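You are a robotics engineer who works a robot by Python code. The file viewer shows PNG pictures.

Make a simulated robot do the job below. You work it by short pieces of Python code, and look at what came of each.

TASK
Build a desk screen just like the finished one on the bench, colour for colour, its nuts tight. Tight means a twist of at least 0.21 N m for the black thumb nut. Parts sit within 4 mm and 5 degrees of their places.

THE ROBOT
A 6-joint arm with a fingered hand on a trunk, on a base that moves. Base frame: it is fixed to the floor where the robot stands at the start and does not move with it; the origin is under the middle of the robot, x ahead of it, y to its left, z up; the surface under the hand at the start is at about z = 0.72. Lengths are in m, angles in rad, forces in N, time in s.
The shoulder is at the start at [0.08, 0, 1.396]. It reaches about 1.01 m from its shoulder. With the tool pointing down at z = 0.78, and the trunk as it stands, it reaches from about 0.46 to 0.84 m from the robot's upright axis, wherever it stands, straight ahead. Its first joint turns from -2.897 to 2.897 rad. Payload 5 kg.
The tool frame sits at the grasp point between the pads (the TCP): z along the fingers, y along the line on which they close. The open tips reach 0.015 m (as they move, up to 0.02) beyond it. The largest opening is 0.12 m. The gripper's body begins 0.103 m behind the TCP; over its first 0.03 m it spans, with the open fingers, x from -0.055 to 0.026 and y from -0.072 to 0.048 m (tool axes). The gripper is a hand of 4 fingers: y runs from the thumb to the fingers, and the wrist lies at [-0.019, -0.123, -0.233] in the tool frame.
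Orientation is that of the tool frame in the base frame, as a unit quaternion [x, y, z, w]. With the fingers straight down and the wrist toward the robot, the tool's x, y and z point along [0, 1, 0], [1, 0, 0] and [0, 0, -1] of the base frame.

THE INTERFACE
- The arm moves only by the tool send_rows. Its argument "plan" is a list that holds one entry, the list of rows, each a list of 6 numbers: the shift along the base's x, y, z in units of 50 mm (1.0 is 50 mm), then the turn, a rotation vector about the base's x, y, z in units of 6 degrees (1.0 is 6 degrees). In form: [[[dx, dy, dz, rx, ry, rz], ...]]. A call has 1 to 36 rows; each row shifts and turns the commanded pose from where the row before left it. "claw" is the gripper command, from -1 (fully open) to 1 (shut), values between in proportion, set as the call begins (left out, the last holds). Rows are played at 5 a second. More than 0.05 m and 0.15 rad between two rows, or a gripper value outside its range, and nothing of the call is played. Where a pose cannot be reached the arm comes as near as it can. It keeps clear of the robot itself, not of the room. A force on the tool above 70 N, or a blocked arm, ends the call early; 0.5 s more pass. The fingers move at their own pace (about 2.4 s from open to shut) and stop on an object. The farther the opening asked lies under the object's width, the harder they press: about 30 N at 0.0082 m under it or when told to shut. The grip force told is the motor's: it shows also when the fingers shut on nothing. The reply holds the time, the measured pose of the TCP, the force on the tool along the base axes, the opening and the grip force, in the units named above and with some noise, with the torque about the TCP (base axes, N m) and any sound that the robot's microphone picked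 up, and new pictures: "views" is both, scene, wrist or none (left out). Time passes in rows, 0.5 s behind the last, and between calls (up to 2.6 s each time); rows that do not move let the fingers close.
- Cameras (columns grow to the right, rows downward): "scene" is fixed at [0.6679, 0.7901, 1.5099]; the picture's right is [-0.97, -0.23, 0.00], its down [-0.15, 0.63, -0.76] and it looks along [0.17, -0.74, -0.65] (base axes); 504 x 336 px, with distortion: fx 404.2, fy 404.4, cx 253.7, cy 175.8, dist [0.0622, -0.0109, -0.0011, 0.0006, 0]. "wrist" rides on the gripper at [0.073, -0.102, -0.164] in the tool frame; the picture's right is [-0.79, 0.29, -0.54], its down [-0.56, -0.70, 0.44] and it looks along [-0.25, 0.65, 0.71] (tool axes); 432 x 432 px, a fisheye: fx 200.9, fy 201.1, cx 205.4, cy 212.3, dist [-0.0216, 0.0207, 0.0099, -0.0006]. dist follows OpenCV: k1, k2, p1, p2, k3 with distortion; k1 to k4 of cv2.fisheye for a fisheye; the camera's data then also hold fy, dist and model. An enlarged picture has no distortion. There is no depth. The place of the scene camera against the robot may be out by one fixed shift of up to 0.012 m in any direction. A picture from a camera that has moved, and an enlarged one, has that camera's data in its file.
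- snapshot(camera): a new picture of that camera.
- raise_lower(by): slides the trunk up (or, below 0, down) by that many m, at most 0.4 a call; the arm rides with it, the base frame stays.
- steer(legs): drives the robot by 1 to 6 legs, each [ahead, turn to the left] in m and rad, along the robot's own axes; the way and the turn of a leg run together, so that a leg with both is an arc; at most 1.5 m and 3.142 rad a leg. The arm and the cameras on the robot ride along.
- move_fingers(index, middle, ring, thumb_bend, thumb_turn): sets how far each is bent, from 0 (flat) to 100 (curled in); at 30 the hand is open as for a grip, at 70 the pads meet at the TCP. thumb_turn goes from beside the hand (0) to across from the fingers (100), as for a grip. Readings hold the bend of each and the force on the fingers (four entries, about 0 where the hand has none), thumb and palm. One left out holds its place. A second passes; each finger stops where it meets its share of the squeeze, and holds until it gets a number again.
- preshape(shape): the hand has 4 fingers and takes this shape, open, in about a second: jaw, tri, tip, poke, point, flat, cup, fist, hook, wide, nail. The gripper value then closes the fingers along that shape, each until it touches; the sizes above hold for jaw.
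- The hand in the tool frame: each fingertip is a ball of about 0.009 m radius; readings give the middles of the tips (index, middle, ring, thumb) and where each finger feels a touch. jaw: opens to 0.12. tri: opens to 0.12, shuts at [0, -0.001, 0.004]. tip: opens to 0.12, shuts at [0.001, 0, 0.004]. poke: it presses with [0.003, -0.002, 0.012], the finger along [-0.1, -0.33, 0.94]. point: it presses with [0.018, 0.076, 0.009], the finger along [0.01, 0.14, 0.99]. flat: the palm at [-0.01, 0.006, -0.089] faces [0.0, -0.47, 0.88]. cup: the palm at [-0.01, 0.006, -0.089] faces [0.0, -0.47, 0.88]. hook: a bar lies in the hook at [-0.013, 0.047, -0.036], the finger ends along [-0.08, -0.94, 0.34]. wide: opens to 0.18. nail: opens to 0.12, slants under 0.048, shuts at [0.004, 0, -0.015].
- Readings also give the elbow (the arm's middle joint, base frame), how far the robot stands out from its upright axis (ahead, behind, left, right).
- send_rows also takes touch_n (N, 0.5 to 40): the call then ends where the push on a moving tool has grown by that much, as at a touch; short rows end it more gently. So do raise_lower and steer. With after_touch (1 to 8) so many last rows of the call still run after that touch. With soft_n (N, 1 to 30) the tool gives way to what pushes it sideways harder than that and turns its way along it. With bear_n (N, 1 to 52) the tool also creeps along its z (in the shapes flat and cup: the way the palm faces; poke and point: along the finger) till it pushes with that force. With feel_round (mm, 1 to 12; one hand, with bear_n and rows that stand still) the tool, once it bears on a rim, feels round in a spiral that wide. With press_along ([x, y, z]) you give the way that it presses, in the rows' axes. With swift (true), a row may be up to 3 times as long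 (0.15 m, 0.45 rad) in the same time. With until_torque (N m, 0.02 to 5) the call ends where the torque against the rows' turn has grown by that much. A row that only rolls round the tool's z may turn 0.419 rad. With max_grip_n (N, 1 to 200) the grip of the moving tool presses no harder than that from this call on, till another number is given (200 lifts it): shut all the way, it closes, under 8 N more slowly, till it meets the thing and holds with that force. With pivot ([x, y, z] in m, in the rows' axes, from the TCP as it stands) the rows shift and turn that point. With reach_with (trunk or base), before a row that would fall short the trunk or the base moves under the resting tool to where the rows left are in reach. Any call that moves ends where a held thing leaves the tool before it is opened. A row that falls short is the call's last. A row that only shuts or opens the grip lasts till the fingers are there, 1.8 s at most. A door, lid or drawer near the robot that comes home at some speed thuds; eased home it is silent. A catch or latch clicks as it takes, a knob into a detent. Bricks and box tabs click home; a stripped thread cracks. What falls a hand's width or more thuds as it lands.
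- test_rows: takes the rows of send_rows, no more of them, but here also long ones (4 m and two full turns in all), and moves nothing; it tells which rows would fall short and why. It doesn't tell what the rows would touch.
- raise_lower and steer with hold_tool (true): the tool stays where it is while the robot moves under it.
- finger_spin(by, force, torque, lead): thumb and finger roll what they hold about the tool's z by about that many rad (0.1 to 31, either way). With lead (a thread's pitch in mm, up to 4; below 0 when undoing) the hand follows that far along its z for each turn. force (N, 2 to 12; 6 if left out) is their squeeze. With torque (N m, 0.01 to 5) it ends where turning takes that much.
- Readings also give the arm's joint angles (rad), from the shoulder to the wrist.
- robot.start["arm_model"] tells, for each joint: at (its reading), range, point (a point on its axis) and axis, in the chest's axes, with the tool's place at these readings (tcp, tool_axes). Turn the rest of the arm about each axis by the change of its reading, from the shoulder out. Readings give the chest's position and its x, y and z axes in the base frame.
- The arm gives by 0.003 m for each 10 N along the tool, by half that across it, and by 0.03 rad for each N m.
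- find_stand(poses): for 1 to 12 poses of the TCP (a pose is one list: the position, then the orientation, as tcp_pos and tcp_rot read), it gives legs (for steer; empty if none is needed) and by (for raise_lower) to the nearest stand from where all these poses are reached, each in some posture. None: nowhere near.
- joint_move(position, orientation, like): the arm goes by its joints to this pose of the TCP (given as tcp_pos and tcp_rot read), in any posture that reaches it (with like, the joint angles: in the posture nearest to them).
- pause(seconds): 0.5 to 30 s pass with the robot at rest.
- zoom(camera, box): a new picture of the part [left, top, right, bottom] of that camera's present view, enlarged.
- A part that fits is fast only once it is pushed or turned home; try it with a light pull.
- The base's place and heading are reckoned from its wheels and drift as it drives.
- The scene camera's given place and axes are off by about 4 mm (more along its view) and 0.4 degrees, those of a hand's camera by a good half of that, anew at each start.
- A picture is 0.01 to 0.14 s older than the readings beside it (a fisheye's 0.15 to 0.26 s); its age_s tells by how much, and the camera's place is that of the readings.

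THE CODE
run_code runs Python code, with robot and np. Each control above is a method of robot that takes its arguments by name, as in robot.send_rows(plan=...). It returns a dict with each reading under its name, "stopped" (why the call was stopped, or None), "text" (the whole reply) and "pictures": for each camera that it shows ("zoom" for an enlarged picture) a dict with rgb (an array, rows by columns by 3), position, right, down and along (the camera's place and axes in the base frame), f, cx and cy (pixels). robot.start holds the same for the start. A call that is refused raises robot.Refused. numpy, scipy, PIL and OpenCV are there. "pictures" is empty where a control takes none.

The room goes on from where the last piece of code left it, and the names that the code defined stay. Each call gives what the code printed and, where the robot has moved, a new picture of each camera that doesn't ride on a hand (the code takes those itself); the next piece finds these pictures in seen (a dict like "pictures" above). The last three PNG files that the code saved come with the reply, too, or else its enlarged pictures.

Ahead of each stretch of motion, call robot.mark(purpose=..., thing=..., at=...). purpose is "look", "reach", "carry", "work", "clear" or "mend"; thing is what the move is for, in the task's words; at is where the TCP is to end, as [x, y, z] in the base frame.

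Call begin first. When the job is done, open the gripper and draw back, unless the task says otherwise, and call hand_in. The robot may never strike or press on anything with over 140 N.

Request:
begin()

```text
The code runs in /workdir/runs/start0.
t: 0.0
tcp_pos: [0.4954, -0.145, 1.0493]
tcp_rot: [0.707, 0.707, -0.001, -0.001]
wrist_force: [-0.1, 0.4, -0.3]
ft_torque: [0.01, 0.0, -0.04]
gripper_width: 0.1195
finger_force: 0.0
shape: jaw
bend: [30.0, 30.0, 30.0, 30.0, 97.0]
finger forces: [0.0, 0.0, 0.0, 0.0, 0.0, 0.1]
fingertips: [[0.0072, 0.0675, 0.0043], [-0.0139, 0.0691, 0.0048], [-0.0357, 0.0684, 0.0005], [0.0, -0.0694, 0.0026]]
joint angles: [0.51, 0.227, 0.0, 2.382, 0.33, -2.005, -0.278]
elbow: [0.195, -0.0637, 1.0086]
trunk travel left (down, up): [-0.676, 0.164]
robot x, y, heading: [-0.0002, 0.0039, -0.0]
stands out: [0.587, 0.296, 0.338, 0.338]
chest position: [0.0006, 0.0007, 1.3961]
chest axes: [[1.0, 0.0, -0.0001], [0.0, 1.0, 0.0001], [0.0001, -0.0001, 1.0]]
at 0 s; pictures: scene
```

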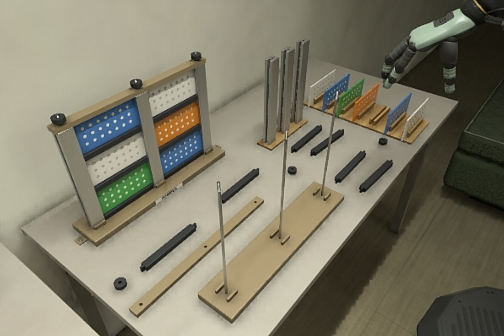

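```python
import json
print({k:(v if k not in('pictures',) else list(v.keys())) for k,v in robot.start.items() if k!='text'})
p=robot.start['pictures']
for k,v in p.items():
    print(k,{a:b for a,b in v.items() if a!='rgb'})
from PIL import Image
def save(pic,name,s=1):
    im=Image.fromarray(np.asarray(pic['rgb']).astype('uint8'))
    if s!=1: im=im.resize((int(im.width*s),int(im.height*s)),Image.LANCZOS)
    im.save(name)
z1=robot.zoom(camera='scene',box=[40,40,240,260])
print(z1['text'])
print({a:(b if a!='rgb' else b.shape) for a,b in z1['pictures']['zoom'].items()})
save(z1['pictures']['zoom'],'a.png')
z2=robot.zoom(camera='scene',box=[240,30,440,200])
save(z2['pictures']['zoom'],'b.png')
z3=robot.zoom(camera='scene',box=[100,120,360,336])
save(z3['pictures']['zoom'],'c.png')
```

```text
{'stopped': None, 't': 0.0, 'tcp_pos': [0.4954, -0.145, 1.0493], 'tcp_rot': [0.707, 0.707, -0.001, -0.001], 'wrist_force': [-0.1, 0.4, -0.3], 'ft_torque': [0.01, 0.0, -0.04], 'gripper_width': 0.1195, 'finger_force': 0.0, 'shape': 'jaw', 'bend': [30.0, 30.0, 30.0, 30.0, 97.0], 'finger forces': [0.0, 0.0, 0.0, 0.0, 0.0, 0.1], 'fingertips': [[0.0072, 0.0675, 0.0043], [-0.0139, 0.0691, 0.0048], [-0.0357, 0.0684, 0.0005], [0.0, -0.0694, 0.0026]], 'joint angles': [0.51, 0.227, 0.0, 2.382, 0.33, -2.005, -0.278], 'elbow': [0.195, -0.0637, 1.0086], 'trunk travel left (down, up)': [-0.676, 0.164], 'robot x, y, heading': [-0.0002, 0.0039, -0.0], 'stands out': [0.587, 0.296, 0.338, 0.338], 'chest position': [0.0006, 0.0007, 1.3961], 'chest axes': [[1.0, 0.0, -0.0001], [0.0, 1.0, 0.0001], [0.0001, -0.0001, 1.0]], 'pictures': ['scene', 'wrist'], 'arm_model': {'at': [0.50981, 0.22619, 0.0, 2.38203, 0.32917, -2.00503, -0.27716], 'range': [[-2.86234, 2.86234], [-1.15192, 2.16421], [0.0, 0.0], [0.03491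, 2.56563], [-2.86234, 2.86234], [-2.00713, 2.00713], [-3.00197, 3.00197]], 'point': [[0.0799, 0.0001, 0.1051], [0.0799, 0.0001, 0.0001], [0.1038, -0.0133, -0.1189], [0.1925, -0.0629, -0.388], [0.2699, -0.1062, -0.314], [0.3724, -0.1635, -0.115], [0.4146, -0.1635, -0.1709]], 'axis': [[0.0001, -0.0001, -1.0], [-0.488, -0.8728, 0.0], [0.0, 0.0, 0.0], [-0.488, -0.8728, 0.0], [0.4437, -0.2481, 0.8611], [-0.2188, -0.9618, -0.1644], [0.6018, -0.0004, -0.7987]], 'slides': [False, False, False, False, False, False, False], 'tcp': [0.4954, -0.1442, -0.348], 'tool_axes': [[0.0002, 1.0, -0.0004], [1.0, -0.0002, -0.0001], [-0.0001, -0.0004, -1.0]]}}
scene {'position': array([0.6679, 0.7901, 1.5099]), 'right': array([-0.9736, -0.2283,  0.    ]), 'down': array([-0.1479,  0.6306, -0.7619]), 'along': array([ 0.174 , -0.7417, -0.6477]), 'f': 404.2, 'cx': 253.7, 'cy': 175.8, 'fy': 404.4, 'dist': array([ 0.0622, -0.0109, -0.0011,  0.0006,  0.    ]), 'model': 'radial', 'age_s': 0.08}
wrist {'position': array([ 0.393 , -0.0723,  1.2117]), 'right': array([ 0.2878, -0.7889,  0.5429]), 'down': array([-0.6994, -0.5604, -0.4436]), 'along': array([ 0.6542, -0.252 , -0.7131]), 'f': 200.9, 'cx': 205.4, 'cy': 212.3, 'fy': 201.1, 'dist': array([-0.0216,  0.0207,  0.0099, -0.0006]), 'model': 'fisheye', 'age_s': 0.243}
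1.52 times; it has an f, cx and cy of its own
{'position': array([0.6679, 0.7901, 1.5099]), 'right': array([-0.9736, -0.2283,  0.    ]), 'down': array([-0.1479,  0.6306, -0.7619]), 'along': array([ 0.174 , -0.7417, -0.6477]), 'f': 613.2, 'cx': 402.3, 'cy': 204.1, 'age_s': 0.08, 'rgb': (332, 504, 3)}
at 0 s; pictures: a.png, b.png, c.png
```

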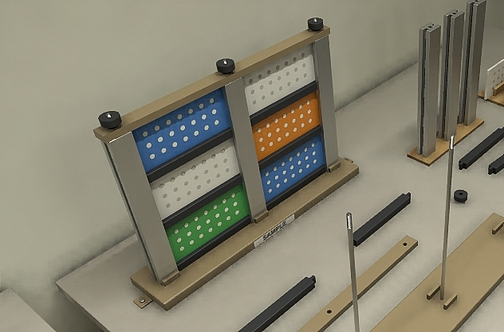

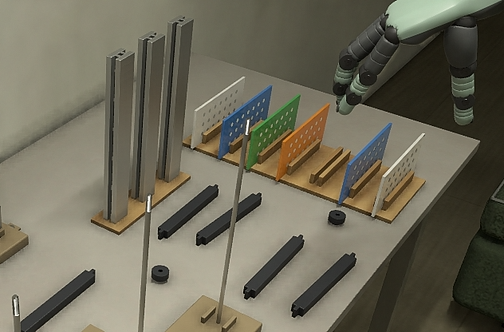

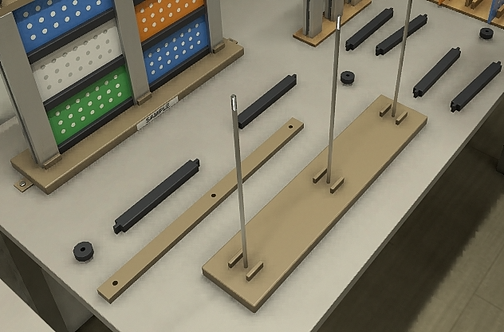

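```python
def zm(box,name,cam='scene',s=2):
    z=robot.zoom(camera=cam,box=box)['pictures']['zoom']
    save(z,name,s); return z
zA=zm([40,90,130,160],'a.png')
zB=zm([60,170,170,255],'b.png')
zC=zm([120,40,230,120],'c.png')
```

```text
at 0 s; pictures: a.png, b.png, c.png
```

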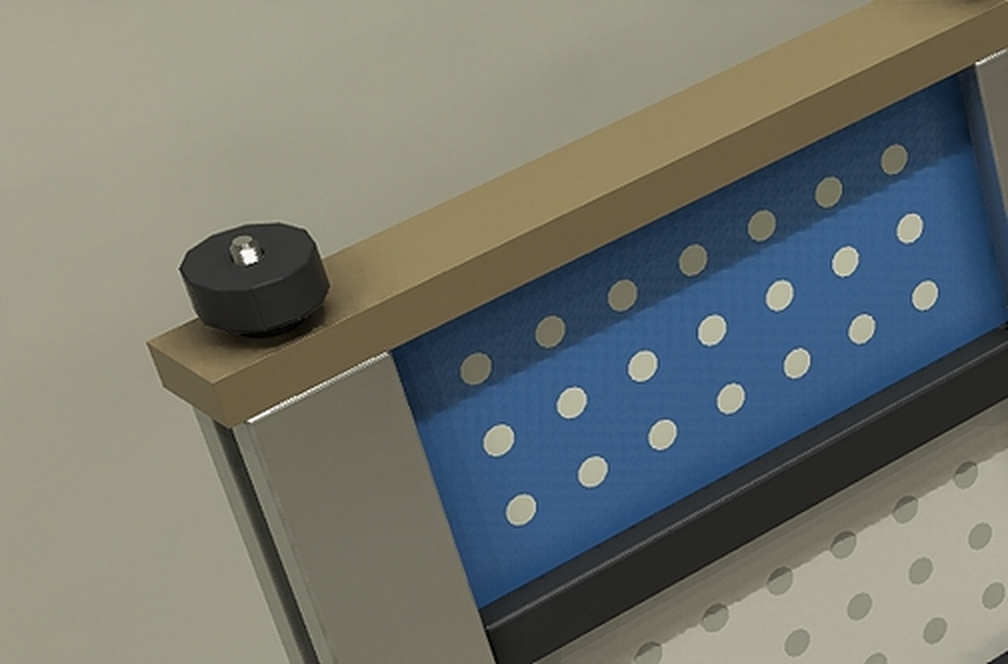

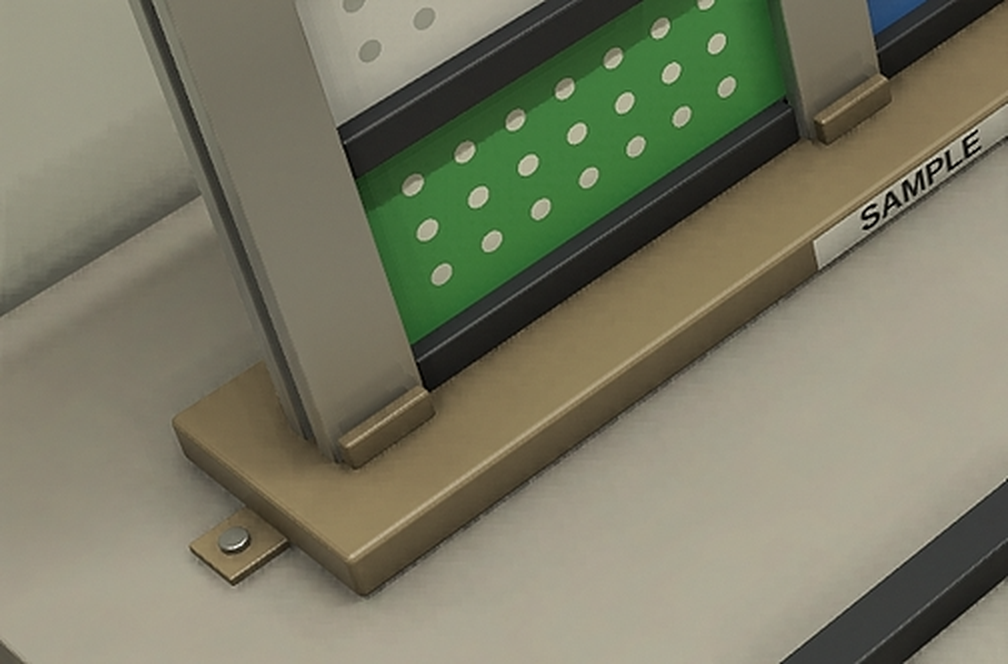

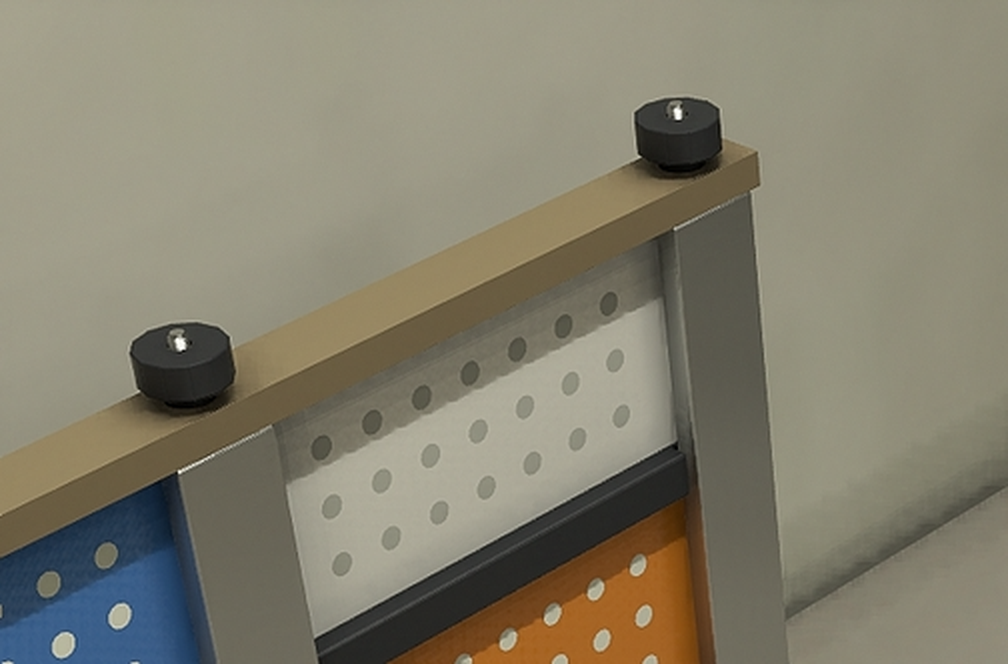

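```python
zD=zm([245,30,329,86],'a.png')
zE=zm([245,100,329,156],'b.png')
zF=zm([300,65,435,150],'c.png')
```

```text
at 0 s; pictures: a.png, b.png, c.png
```

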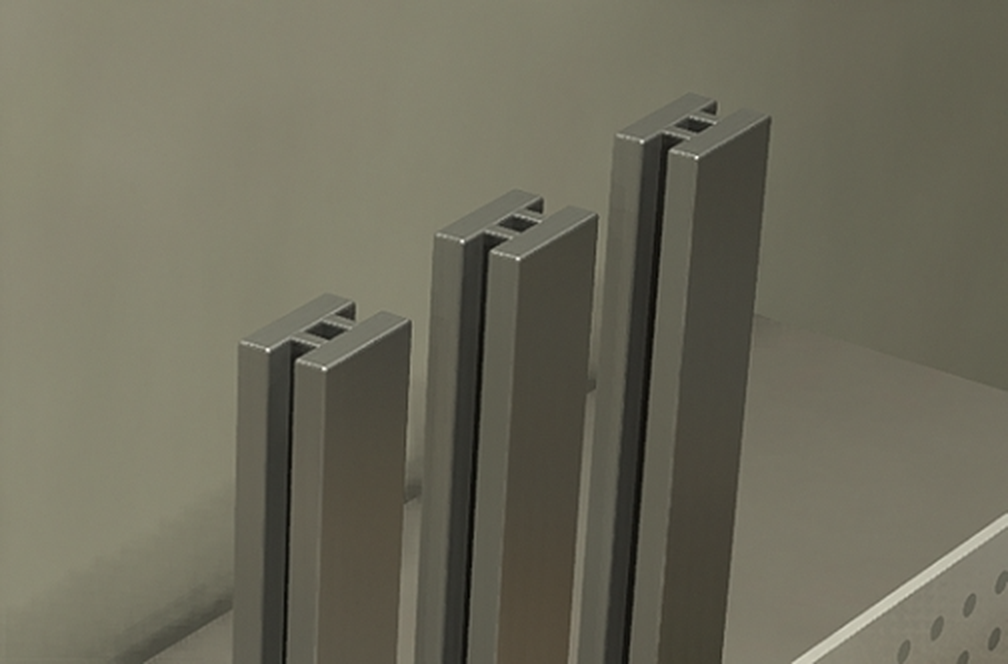

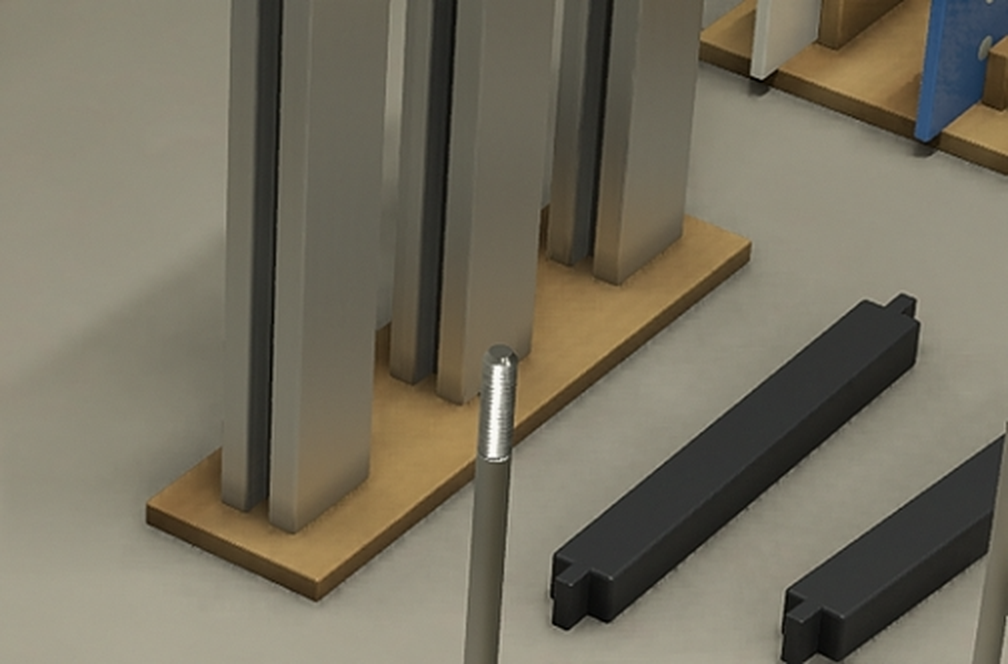

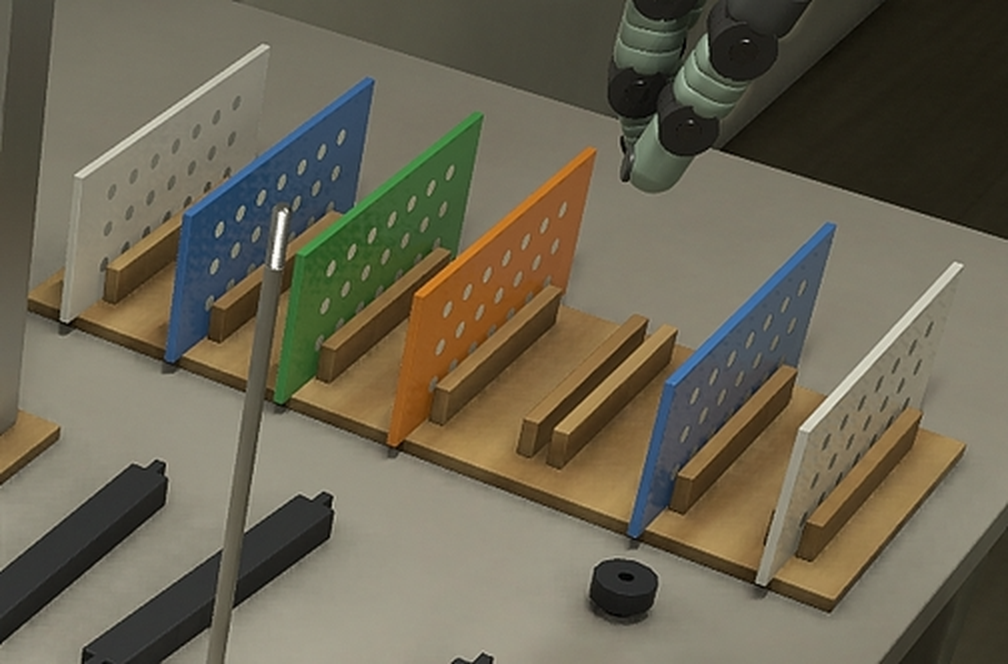

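```python
zG=zm([190,270,274,326],'a.png')
zH=zm([110,225,210,315],'b.png')
w=robot.snapshot(camera='wrist')['pictures']['wrist']
save(w,'c.png',2)
```

```text
at 0 s; pictures: a.png, b.png, c.png
```

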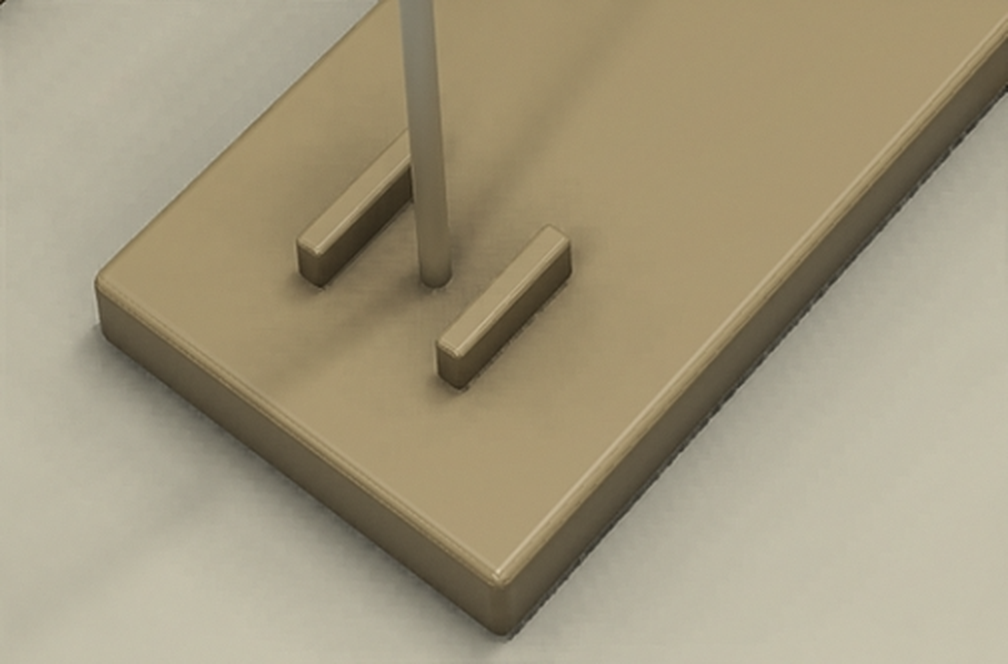

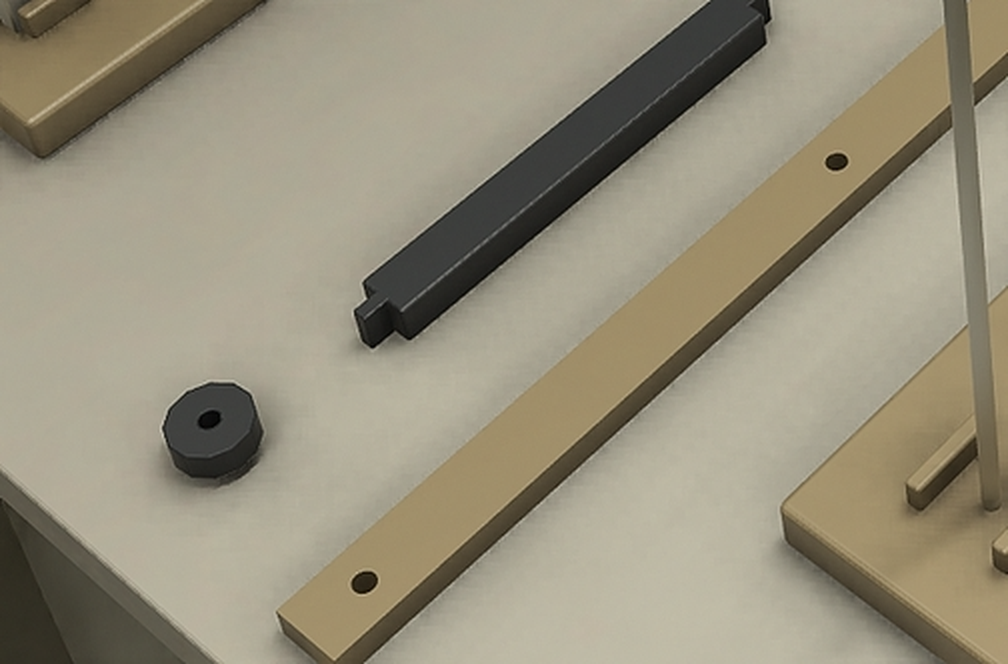

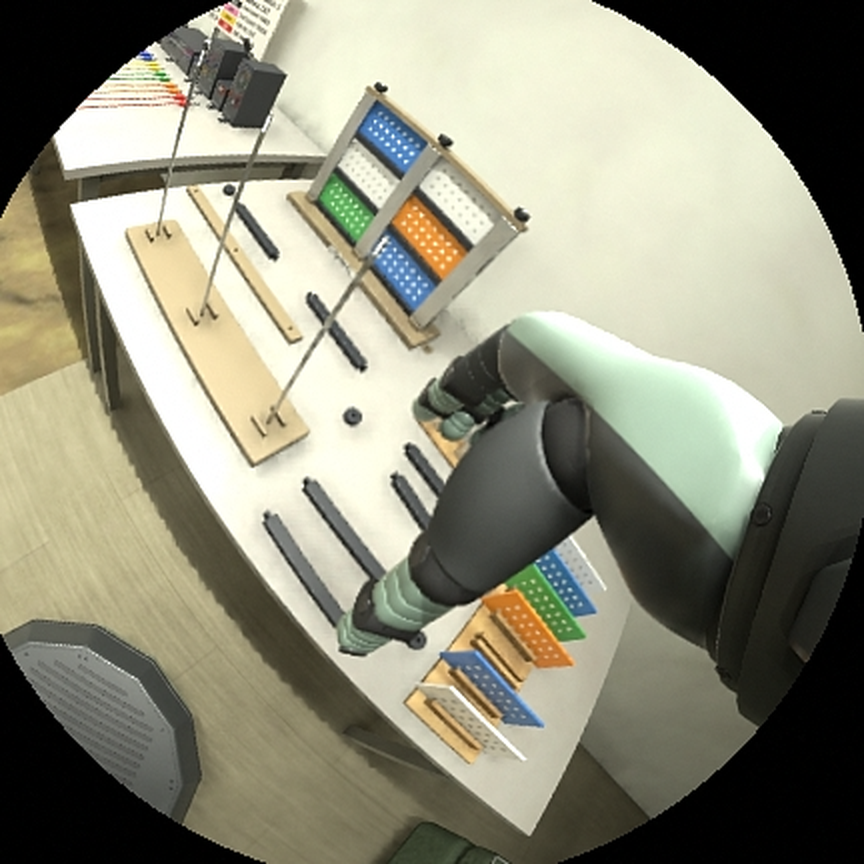

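```python
import cv2
from scipy.spatial.transform import Rotation as Rot
np.set_printoptions(precision=4,suppress=True,linewidth=160)
def camR(p): 
    M=np.array([p['right'],p['down'],p['along']],float).T
    U,S,Vt=np.linalg.svd(M); return U@Vt
def ray_c(p,u,v):
    f=p['f'];fy=p.get('fy',f)
    m=p.get('model',None)
    if m is None: d=np.array([(u-p['cx'])/f,(v-p['cy'])/fy,1.])
    else:
        K=np.array([[f,0,p['cx']],[0,fy,p['cy']],[0,0,1.]])
        if m=='fisheye':
            x=(u-p['cx'])/f;y=(v-p['cy'])/fy; td=np.hypot(x,y); k=p['dist']; t=td
            for i in range(30): t=td/(1+k[0]*t**2+k[1]*t**4+k[2]*t**6+k[3]*t**8)
            d=np.array([np.sin(t)*x/td,np.sin(t)*y/td,np.cos(t)])
        else:
            q=cv2.undistortPoints(np.array([[[u,v]]],float),K,np.array(p['dist'],float))[0,0]; d=np.array([q[0],q[1],1.])
    return d/np.linalg.norm(d)
def ray(p,u,v): return np.array(p['position'],float),camR(p)@ray_c(p,u,v)
def onz(p,u,v,z):
    o,d=ray(p,u,v); return o+d*(z-o[2])/d[2]
def proj(p,X):
    X=np.atleast_2d(np.array(X,float)); c=(X-np.array(p['position']))@camR(p)
    f=p['f'];fy=p.get('fy',f);m=p.get('model',None)
    if m=='fisheye':
        r=np.hypot(c[:,0],c[:,1]);t=np.arctan2(r,c[:,2]);k=p['dist']
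        td=t*(1+k[0]*t**2+k[1]*t**4+k[2]*t**6+k[3]*t**8)
        x=td*c[:,0]/r;y=td*c[:,1]/r
    else:
        x=c[:,0]/c[:,2];y=c[:,1]/c[:,2]
        if m is not None:
            k1,k2,p1,p2,k3=p['dist'];r2=x*x+y*y;g=1+k1*r2+k2*r2**2+k3*r2**3
            x,y=x*g+2*p1*x*y+p2*(r2+2*x*x),y*g+p1*(r2+2*y*y)+2*p2*x*y
    return np.c_[x*f+p['cx'],y*fy+p['cy']]
def tri(rays):
    A=np.zeros((3,3));b=np.zeros(3)
    for o,d in rays:
        M=np.eye(3)-np.outer(d,d);A+=M;b+=M@o
    X=np.linalg.solve(A,b)
    return X,[round(float(np.linalg.norm(np.cross(X-o,d))),4) for o,d in rays]
def px(u,v,s=2): return (u+0.5)/s-0.5,(v+0.5)/s-0.5
S0=robot.start['pictures']['scene']; W0=w
for n,(u,v) in dict(rod1=(225.7,292.5),rod2=(280.3,238),rod3=(321.5,194),nutA=(120.5,283),nutB=(292,170),nutC=(383,141),tc1=(22,230),tc2=(459,101),b1=(198.5,296),b2=(232,322),b3=(344,197)).items():
    print(n,onz(S0,u,v,0.735 if 'rod' in n or 'nut' in n else 0.72))
print(tri([ray(S0,219,183),ray(W0,*px(200,52))]))
print(tri([ray(S0,287,129),ray(W0,*px(268,120))]))
print(tri([ray(S0,337,92),ray(W0,*px(385,240))]))
print(tri([ray(S0,225.7,292.5),ray(W0,*px(160,236))]))
print(tri([ray(S0,280.3,238),ray(W0,*px(201,317))]))
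print(tri([ray(S0,321.5,194),ray(W0,*px(268,424))]))
print(tri([ray(S0,292,169),ray(W0,*px(351,415))]))
```

```text
rod1 [0.8455 0.303  0.735 ]
rod2 [0.7564 0.1215 0.735 ]
rod3 [ 0.6728 -0.064   0.735 ]
nutA [1.0819 0.3318 0.735 ]
nutB [ 0.77   -0.1498  0.735 ]
nutC [ 0.5049 -0.3643  0.735 ]
tc1 [1.4096 0.2306 0.72  ]
tc2 [ 0.2261 -0.7139  0.72  ]
b1 [0.9054 0.3157 0.72  ]
b2 [0.8161 0.3587 0.72  ]
b3 [ 0.6099 -0.0826  0.72  ]
(array([0.8377, 0.3122, 1.0617]), [0.0034, 0.0034])
(array([0.7542, 0.1278, 1.0611]), [0.004, 0.004])
(array([ 0.6723, -0.0488,  1.0612]), [0.0003, 0.0003])
(array([0.8433, 0.3082, 0.7428]), [0.0005, 0.0005])
(array([0.7548, 0.1302, 0.7446]), [0.0005, 0.0005])
(array([ 0.6723, -0.05  ,  0.7472]), [0.0006, 0.0006])
(array([ 0.7691, -0.1434,  0.7434]), [0.0007, 0.0007])
at 0 s; pictures: none, as the robot has not moved
```

```python
wA=zm([55,85,155,185],'a.png','wrist')
print({a:(b if a!='rgb' else b.shape) for a,b in wA.items()})
wB=zm([110,150,210,250],'b.png','wrist')
wC=zm([195,270,315,390],'c.png','wrist')
```

```text
{'position': array([ 0.393 , -0.0723,  1.2117]), 'right': array([ 0.2878, -0.7889,  0.5429]), 'down': array([-0.6994, -0.5604, -0.4436]), 'along': array([ 0.6542, -0.252 , -0.7131]), 'f': 498.4, 'cx': 560.6, 'cy': 487.6, 'age_s': 0.243, 'rgb': (432, 432, 3)}
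at 0 s; pictures: a.png, b.png, c.png
```

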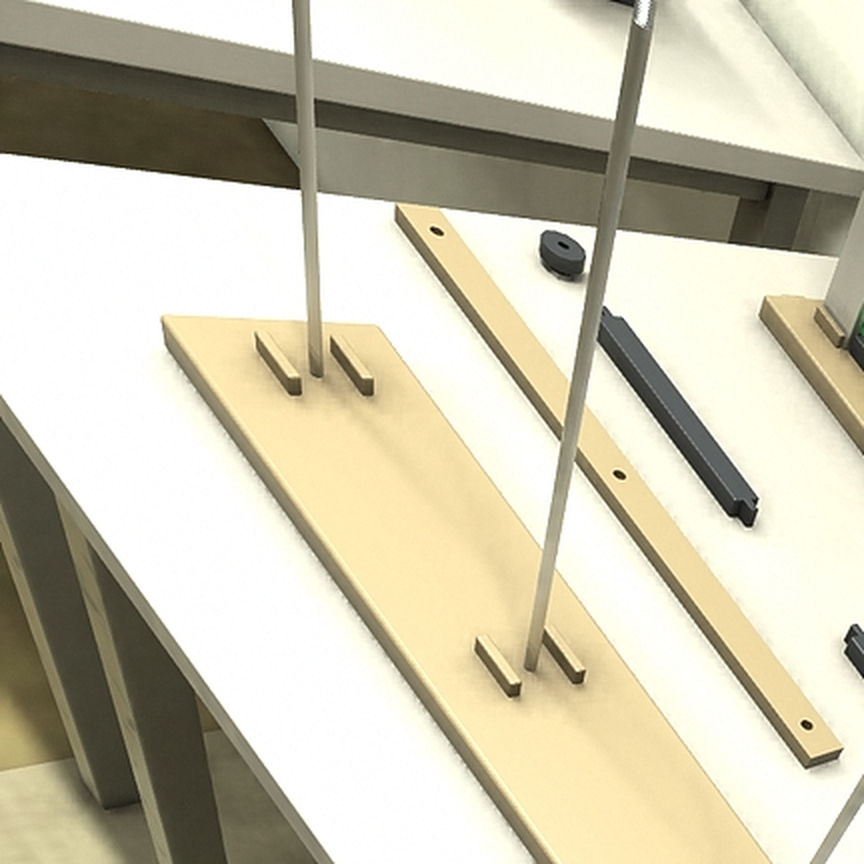

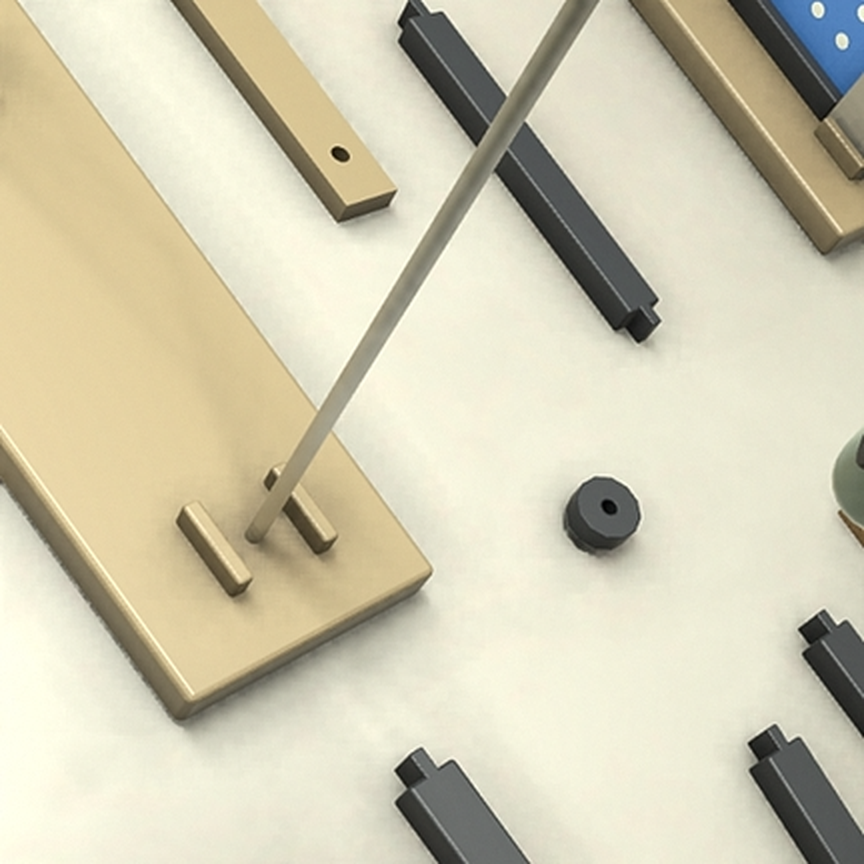

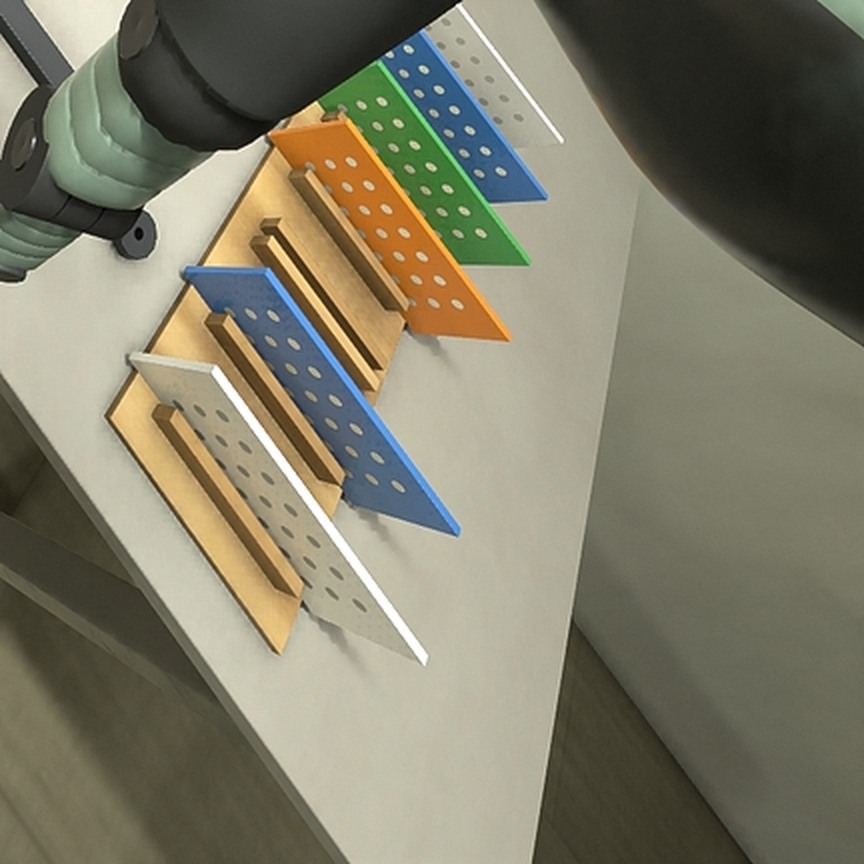

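```python
zI=zm([245,160,355,250],'a.png')
zJ=zm([300,115,405,200],'b.png')
zK=zm([190,160,295,255],'c.png')
```

```text
at 0 s; pictures: a.png, b.png, c.png
```

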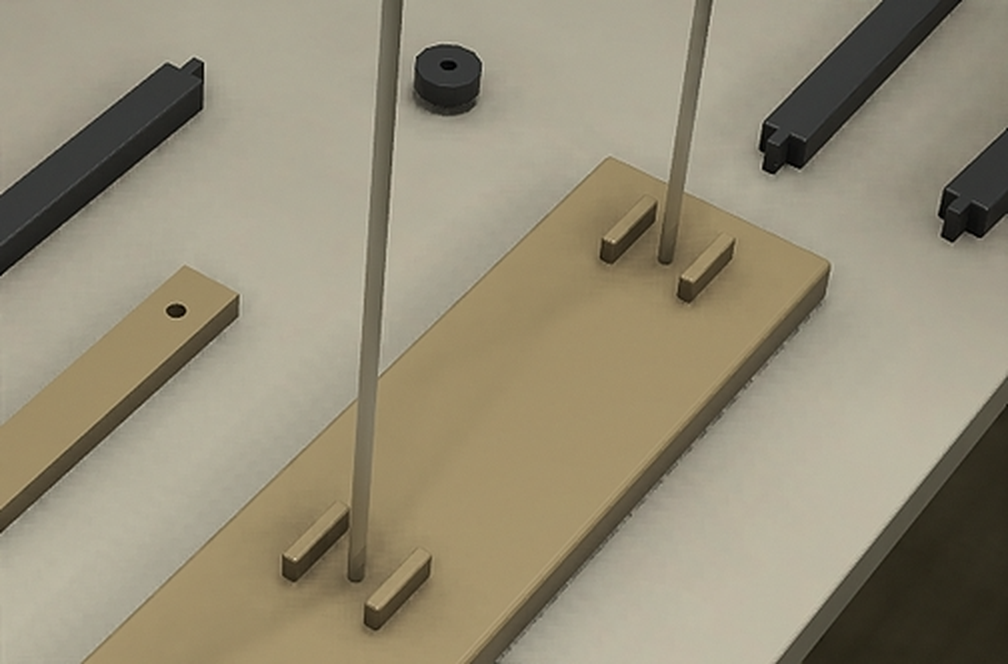

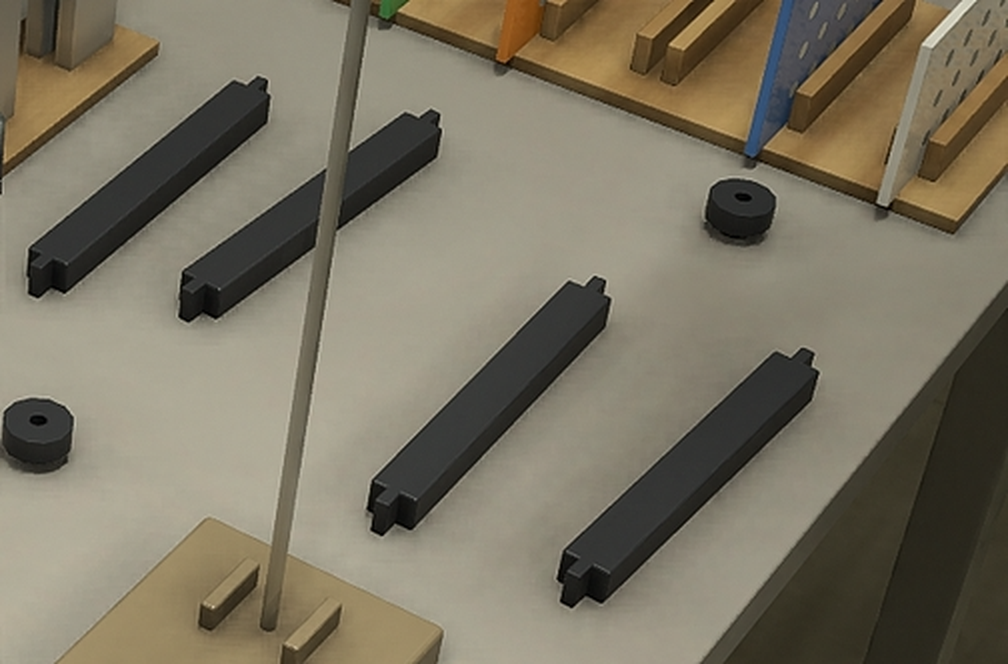

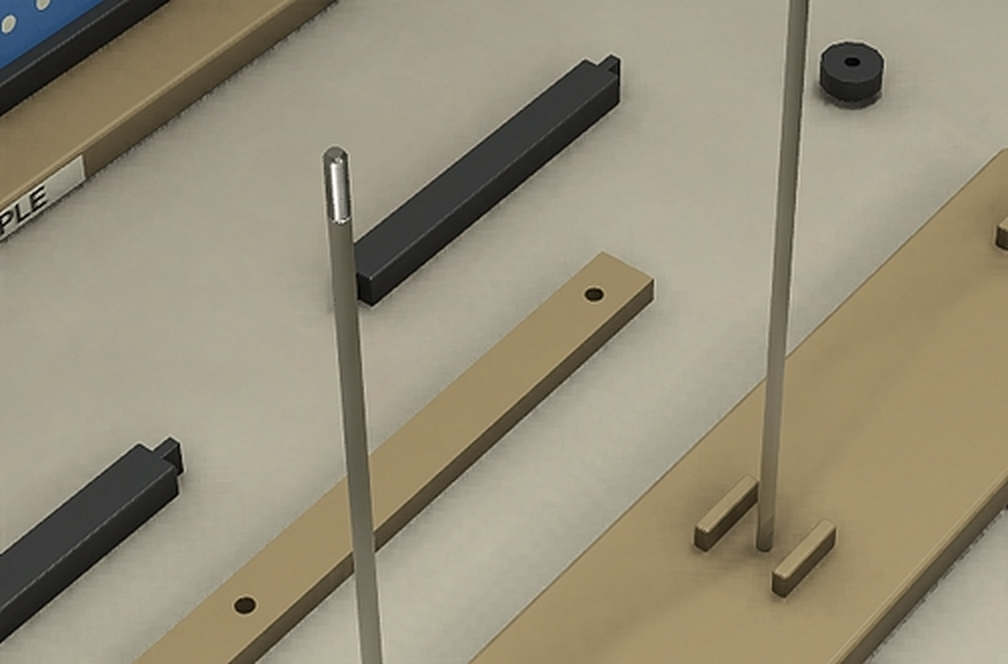

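```python
wD=zm([85,15,205,135],'a.png','wrist')
wE=zm([170,60,275,180],'b.png','wrist')
zL=zm([205,80,350,195],'c.png')
```

```text
at 0 s; pictures: a.png, b.png, c.png
```

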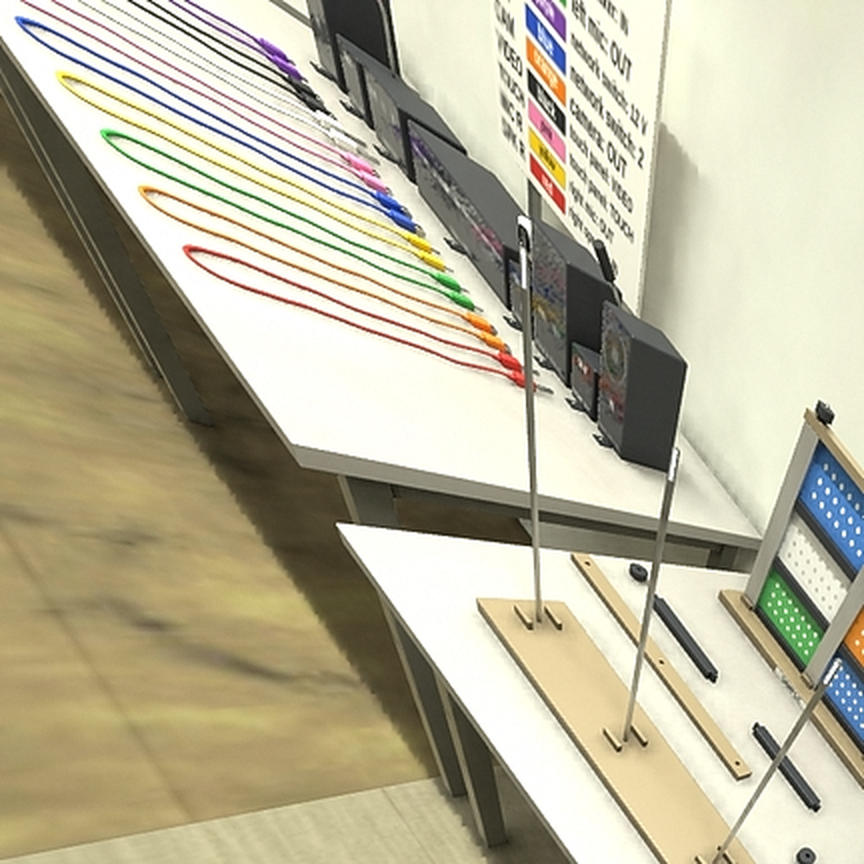

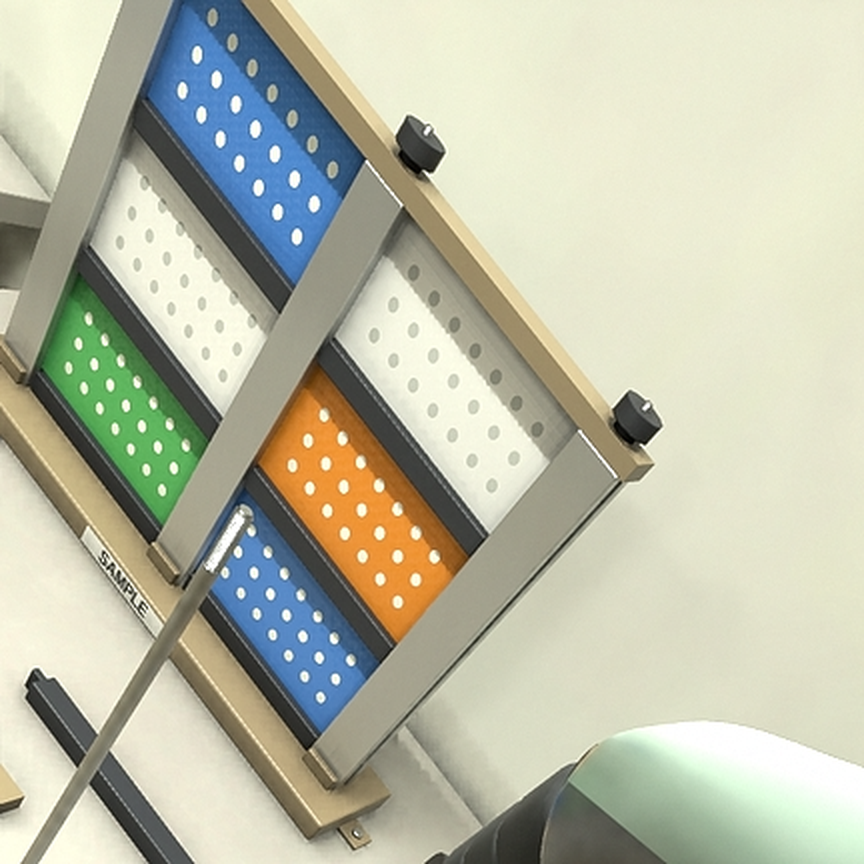

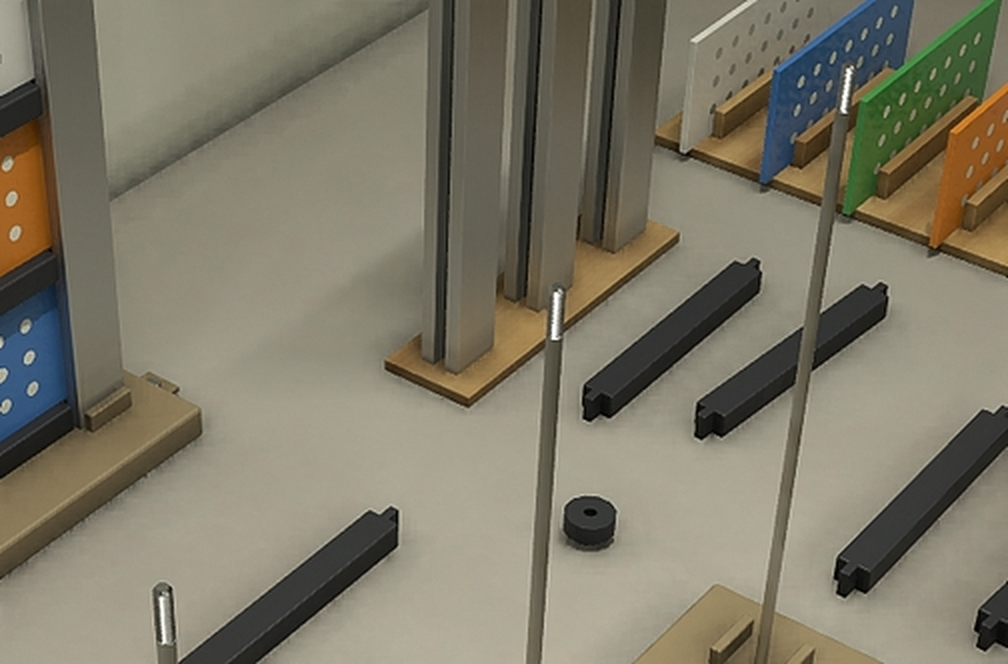

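```python
from scipy.optimize import least_squares
OBS={
'h1':[(zH,364,582),(wA,436,231)],'h2':[(zH,836,161),(zK,245,605),(wA,619,475)],'h3':[(zI,176,310),(zK,594,294),(wA,807,724),(wB,340,153)],
'nutA':[(zH,209,419),(wA,563,245)],'nutB':[(zI,448,65),(zJ,38,420),(wB,609,507)],'nutC':[(zF,626,577),(zJ,744,197),(wC,139,234)],
'r1b':[(zG,435,277),(wA,316,372)],'r2b':[(zI,356,575),(wA,531,666)],'r3b':[(zI,665,259),(zJ,268,625),(wB,255,536)],
'barFR':[(zI,186,265),(wB,396,190)],'barNR':[(zI,239,294),(wB,343,206)],
'pw1L':[(zF,805,430),(wC,215,368)],'pw1R':[(zF,958,264),(wC,425,659)],'pb1L':[(zF,671,382),(wC,269,270)],'pb1R':[(zF,832,224),(wC,458,531)],
'poL':[(zF,420,294),(wC,347,121)],'poR':[(zF,592,149),(wC,510,338)],'pgL':[(zF,302,254),(wC,380,63)],'pgR':[(zF,478,114),(wC,529,263)],
'pb2R':[(zF,370,79),(wC,546,197)],'pw2R':[(zF,265,46),(wC,562,141)],
'd1':[(zA,476,369),(wE,212,17)],'d2':[(zA,521,509),(wE,182,91)],'d3':[(zA,894,159),(wE,332,169)],'d4':[(zA,925,295),(wE,297,237)],
'd5':[(zC,321,447),(wE,413,272)],'d6':[(zC,341,563),(wE,374,335)],'d7':[(zC,608,303),(wE,538,429)],'d8':[(zC,621,415),(wE,492,485)],
'd9':[(zB,441,274),(wE,68,368)],'d10':[(zB,727,87),(wE,163,491)],
'r1t':[(zK,335,150),(wD,524,217)],'r2t':[(zE,500,350),(wD,676,450)],'r3t':[(zF,281,207),(wE,247,511)]}
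def isS(p): return abs(p['position'][2]-1.5099)<1e-6 and abs(p['position'][1]-0.7901)<1e-6
def adj(p,d):
    q=dict(p);M=Rot.from_rotvec(d[3:]).as_matrix()@camR(p)
    q['position']=np.array(p['position'])+d[:3];q['right'],q['down'],q['along']=M.T;return q
names=list(OBS)
X0=np.array([tri([ray(p,*px(u,v)) for p,u,v in OBS[n]])[0] for n in names])
samez=[['h1','h2','h3','barFR','barNR'],['nutA','nutB','nutC'],['r1b','r2b','r3b'],['r1t','r2t','r3t'],['pw1L','pw1R','pb1L','pb1R','poL','poR','pgL','pgR','pb2R','pw2R'],['d1','d3','d5','d7'],['d2','d4','d6','d8'],['d9','d10']]
def res(x):
    ds,dw=x[:6],x[6:12];X=dict(zip(names,x[12:].reshape(-1,3)));r=[]
    for n in names:
        for p,u,v in OBS[n]:
            q=adj(p,ds if isS(p) else dw); r+=list((proj(q,X[n])[0]-px(u,v))/(1.5 if n.endswith('t') else 0.7))
    r+=list(ds[:3]/0.008)+list(ds[3:]/0.006)+list(dw[:3]/0.002)+list(dw[3:]/0.004)
    for g in samez:
        z=np.array([X[n][2] for n in g]); r+=list((z-z.mean())/0.0003)
    for i in '123': r+=list((X['r%st'%i]-X['r%sb'%i])[:2]/0.0005)
    return np.array(r)
sol=least_squares(res,np.r_[np.zeros(12),X0.ravel()],x_scale=0.001)
dS,dW=sol.x[:6],sol.x[6:12];print(dS,dW,np.sqrt(np.mean(sol.fun**2)))
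P=dict(zip(names,sol.x[12:].reshape(-1,3)))
U=(P['r1b']-P['r3b']);U[2]=0;U/=np.linalg.norm(U);N=np.array([U[1],-U[0],0]);Z=np.array([0,0,1.])
print(U,N,np.degrees(np.arctan2(N[1],N[0])))
def T(X): X=np.asarray(X);return np.array([X@N,X@U,X[...,2]]).T
for n in names: print(n,P[n],T(P[n]))
```

```text
[-0.0024  0.0012 -0.003  -0.0032  0.0018  0.0074] [ 0.0001 -0.0001  0.0002  0.0021  0.0011 -0.0039] 0.7158481121156884
[0.4188 0.9081 0.    ] [ 0.9081 -0.4188  0.    ] -24.757099503588556
h1 [1.0123 0.374  0.7359] [0.7627 0.7636 0.7359]
h2 [0.9301 0.1928 0.7359] [0.7639 0.5646 0.7359]
h3 [0.848  0.012  0.7361] [0.765  0.366  0.7361]
nutA [1.0806 0.336  0.7399] [0.8405 0.7577 0.7399]
nutB [ 0.7729 -0.1499  0.7399] [0.7646 0.1876 0.7399]
nutC [ 0.5097 -0.3664  0.74  ] [ 0.6163 -0.1193  0.74  ]
r1b [0.8412 0.3115 0.7444] [0.6335 0.6352 0.7444]
r2b [0.758  0.1302 0.7445] [0.6338 0.4357 0.7445]
r3b [ 0.6744 -0.0503  0.7444] [0.6335 0.2368 0.7444]
barFR [ 0.8499 -0.013   0.7359] [0.7772 0.3441 0.7359]
barNR [ 0.8267 -0.0019  0.7359] [0.7515 0.3445 0.7359]
pw1L [ 0.4517 -0.3857  0.8115] [ 0.5717 -0.161   0.8115]
pw1R [ 0.3776 -0.547   0.8115] [ 0.5719 -0.3387  0.8115]
pb1L [ 0.506  -0.4114  0.8115] [ 0.6317 -0.1617  0.8115]
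pb1R [ 0.4316 -0.5714  0.8115] [ 0.6313 -0.3382  0.8115]
poL [ 0.6139 -0.4604  0.8115] [ 0.7503 -0.161   0.8115]
poR [ 0.5399 -0.6216  0.8114] [ 0.7506 -0.3384  0.8114]
pgL [ 0.6679 -0.4856  0.8115] [ 0.8099 -0.1612  0.8115]
pgR [ 0.5943 -0.646   0.8114] [ 0.8102 -0.3378  0.8114]
pb2R [ 0.6484 -0.6707  0.8115] [ 0.8697 -0.3375  0.8115]
pw2R [ 0.7026 -0.6962  0.8114] [ 0.9296 -0.338   0.8114]
d1 [1.2011 0.1563 1.0107] [1.0253 0.645  1.0107]
d2 [1.2014 0.156  0.9709] [1.0256 0.6448 0.9709]
d3 [1.1514 0.048  1.0108] [1.0254 0.5258 1.0108]
d4 [1.1515 0.0477 0.9709] [1.0257 0.5255 0.9709]
d5 [ 1.1182 -0.0241  1.0108] [1.0256 0.4464 1.0108]
d6 [ 1.1186 -0.0245  0.971 ] [1.026  0.4462 0.971 ]
d7 [ 1.0687 -0.1329  1.0108] [1.0262 0.3269 1.0108]
d8 [ 1.0686 -0.1328  0.971 ] [1.026  0.3269 0.971 ]
d9 [1.2015 0.156  0.7792] [1.0258 0.6448 0.7792]
d10 [1.1516 0.0471 0.7791] [1.026  0.5251 0.7791]
r1t [0.8411 0.3121 1.0654] [0.6331 0.6357 1.0654]
r2t [0.7581 0.1304 1.0647] [0.6338 0.4359 1.0647]
r3t [ 0.6744 -0.0501  1.0646] [0.6334 0.2369 1.0646]
at 0 s; pictures: none, as the robot has not moved
```

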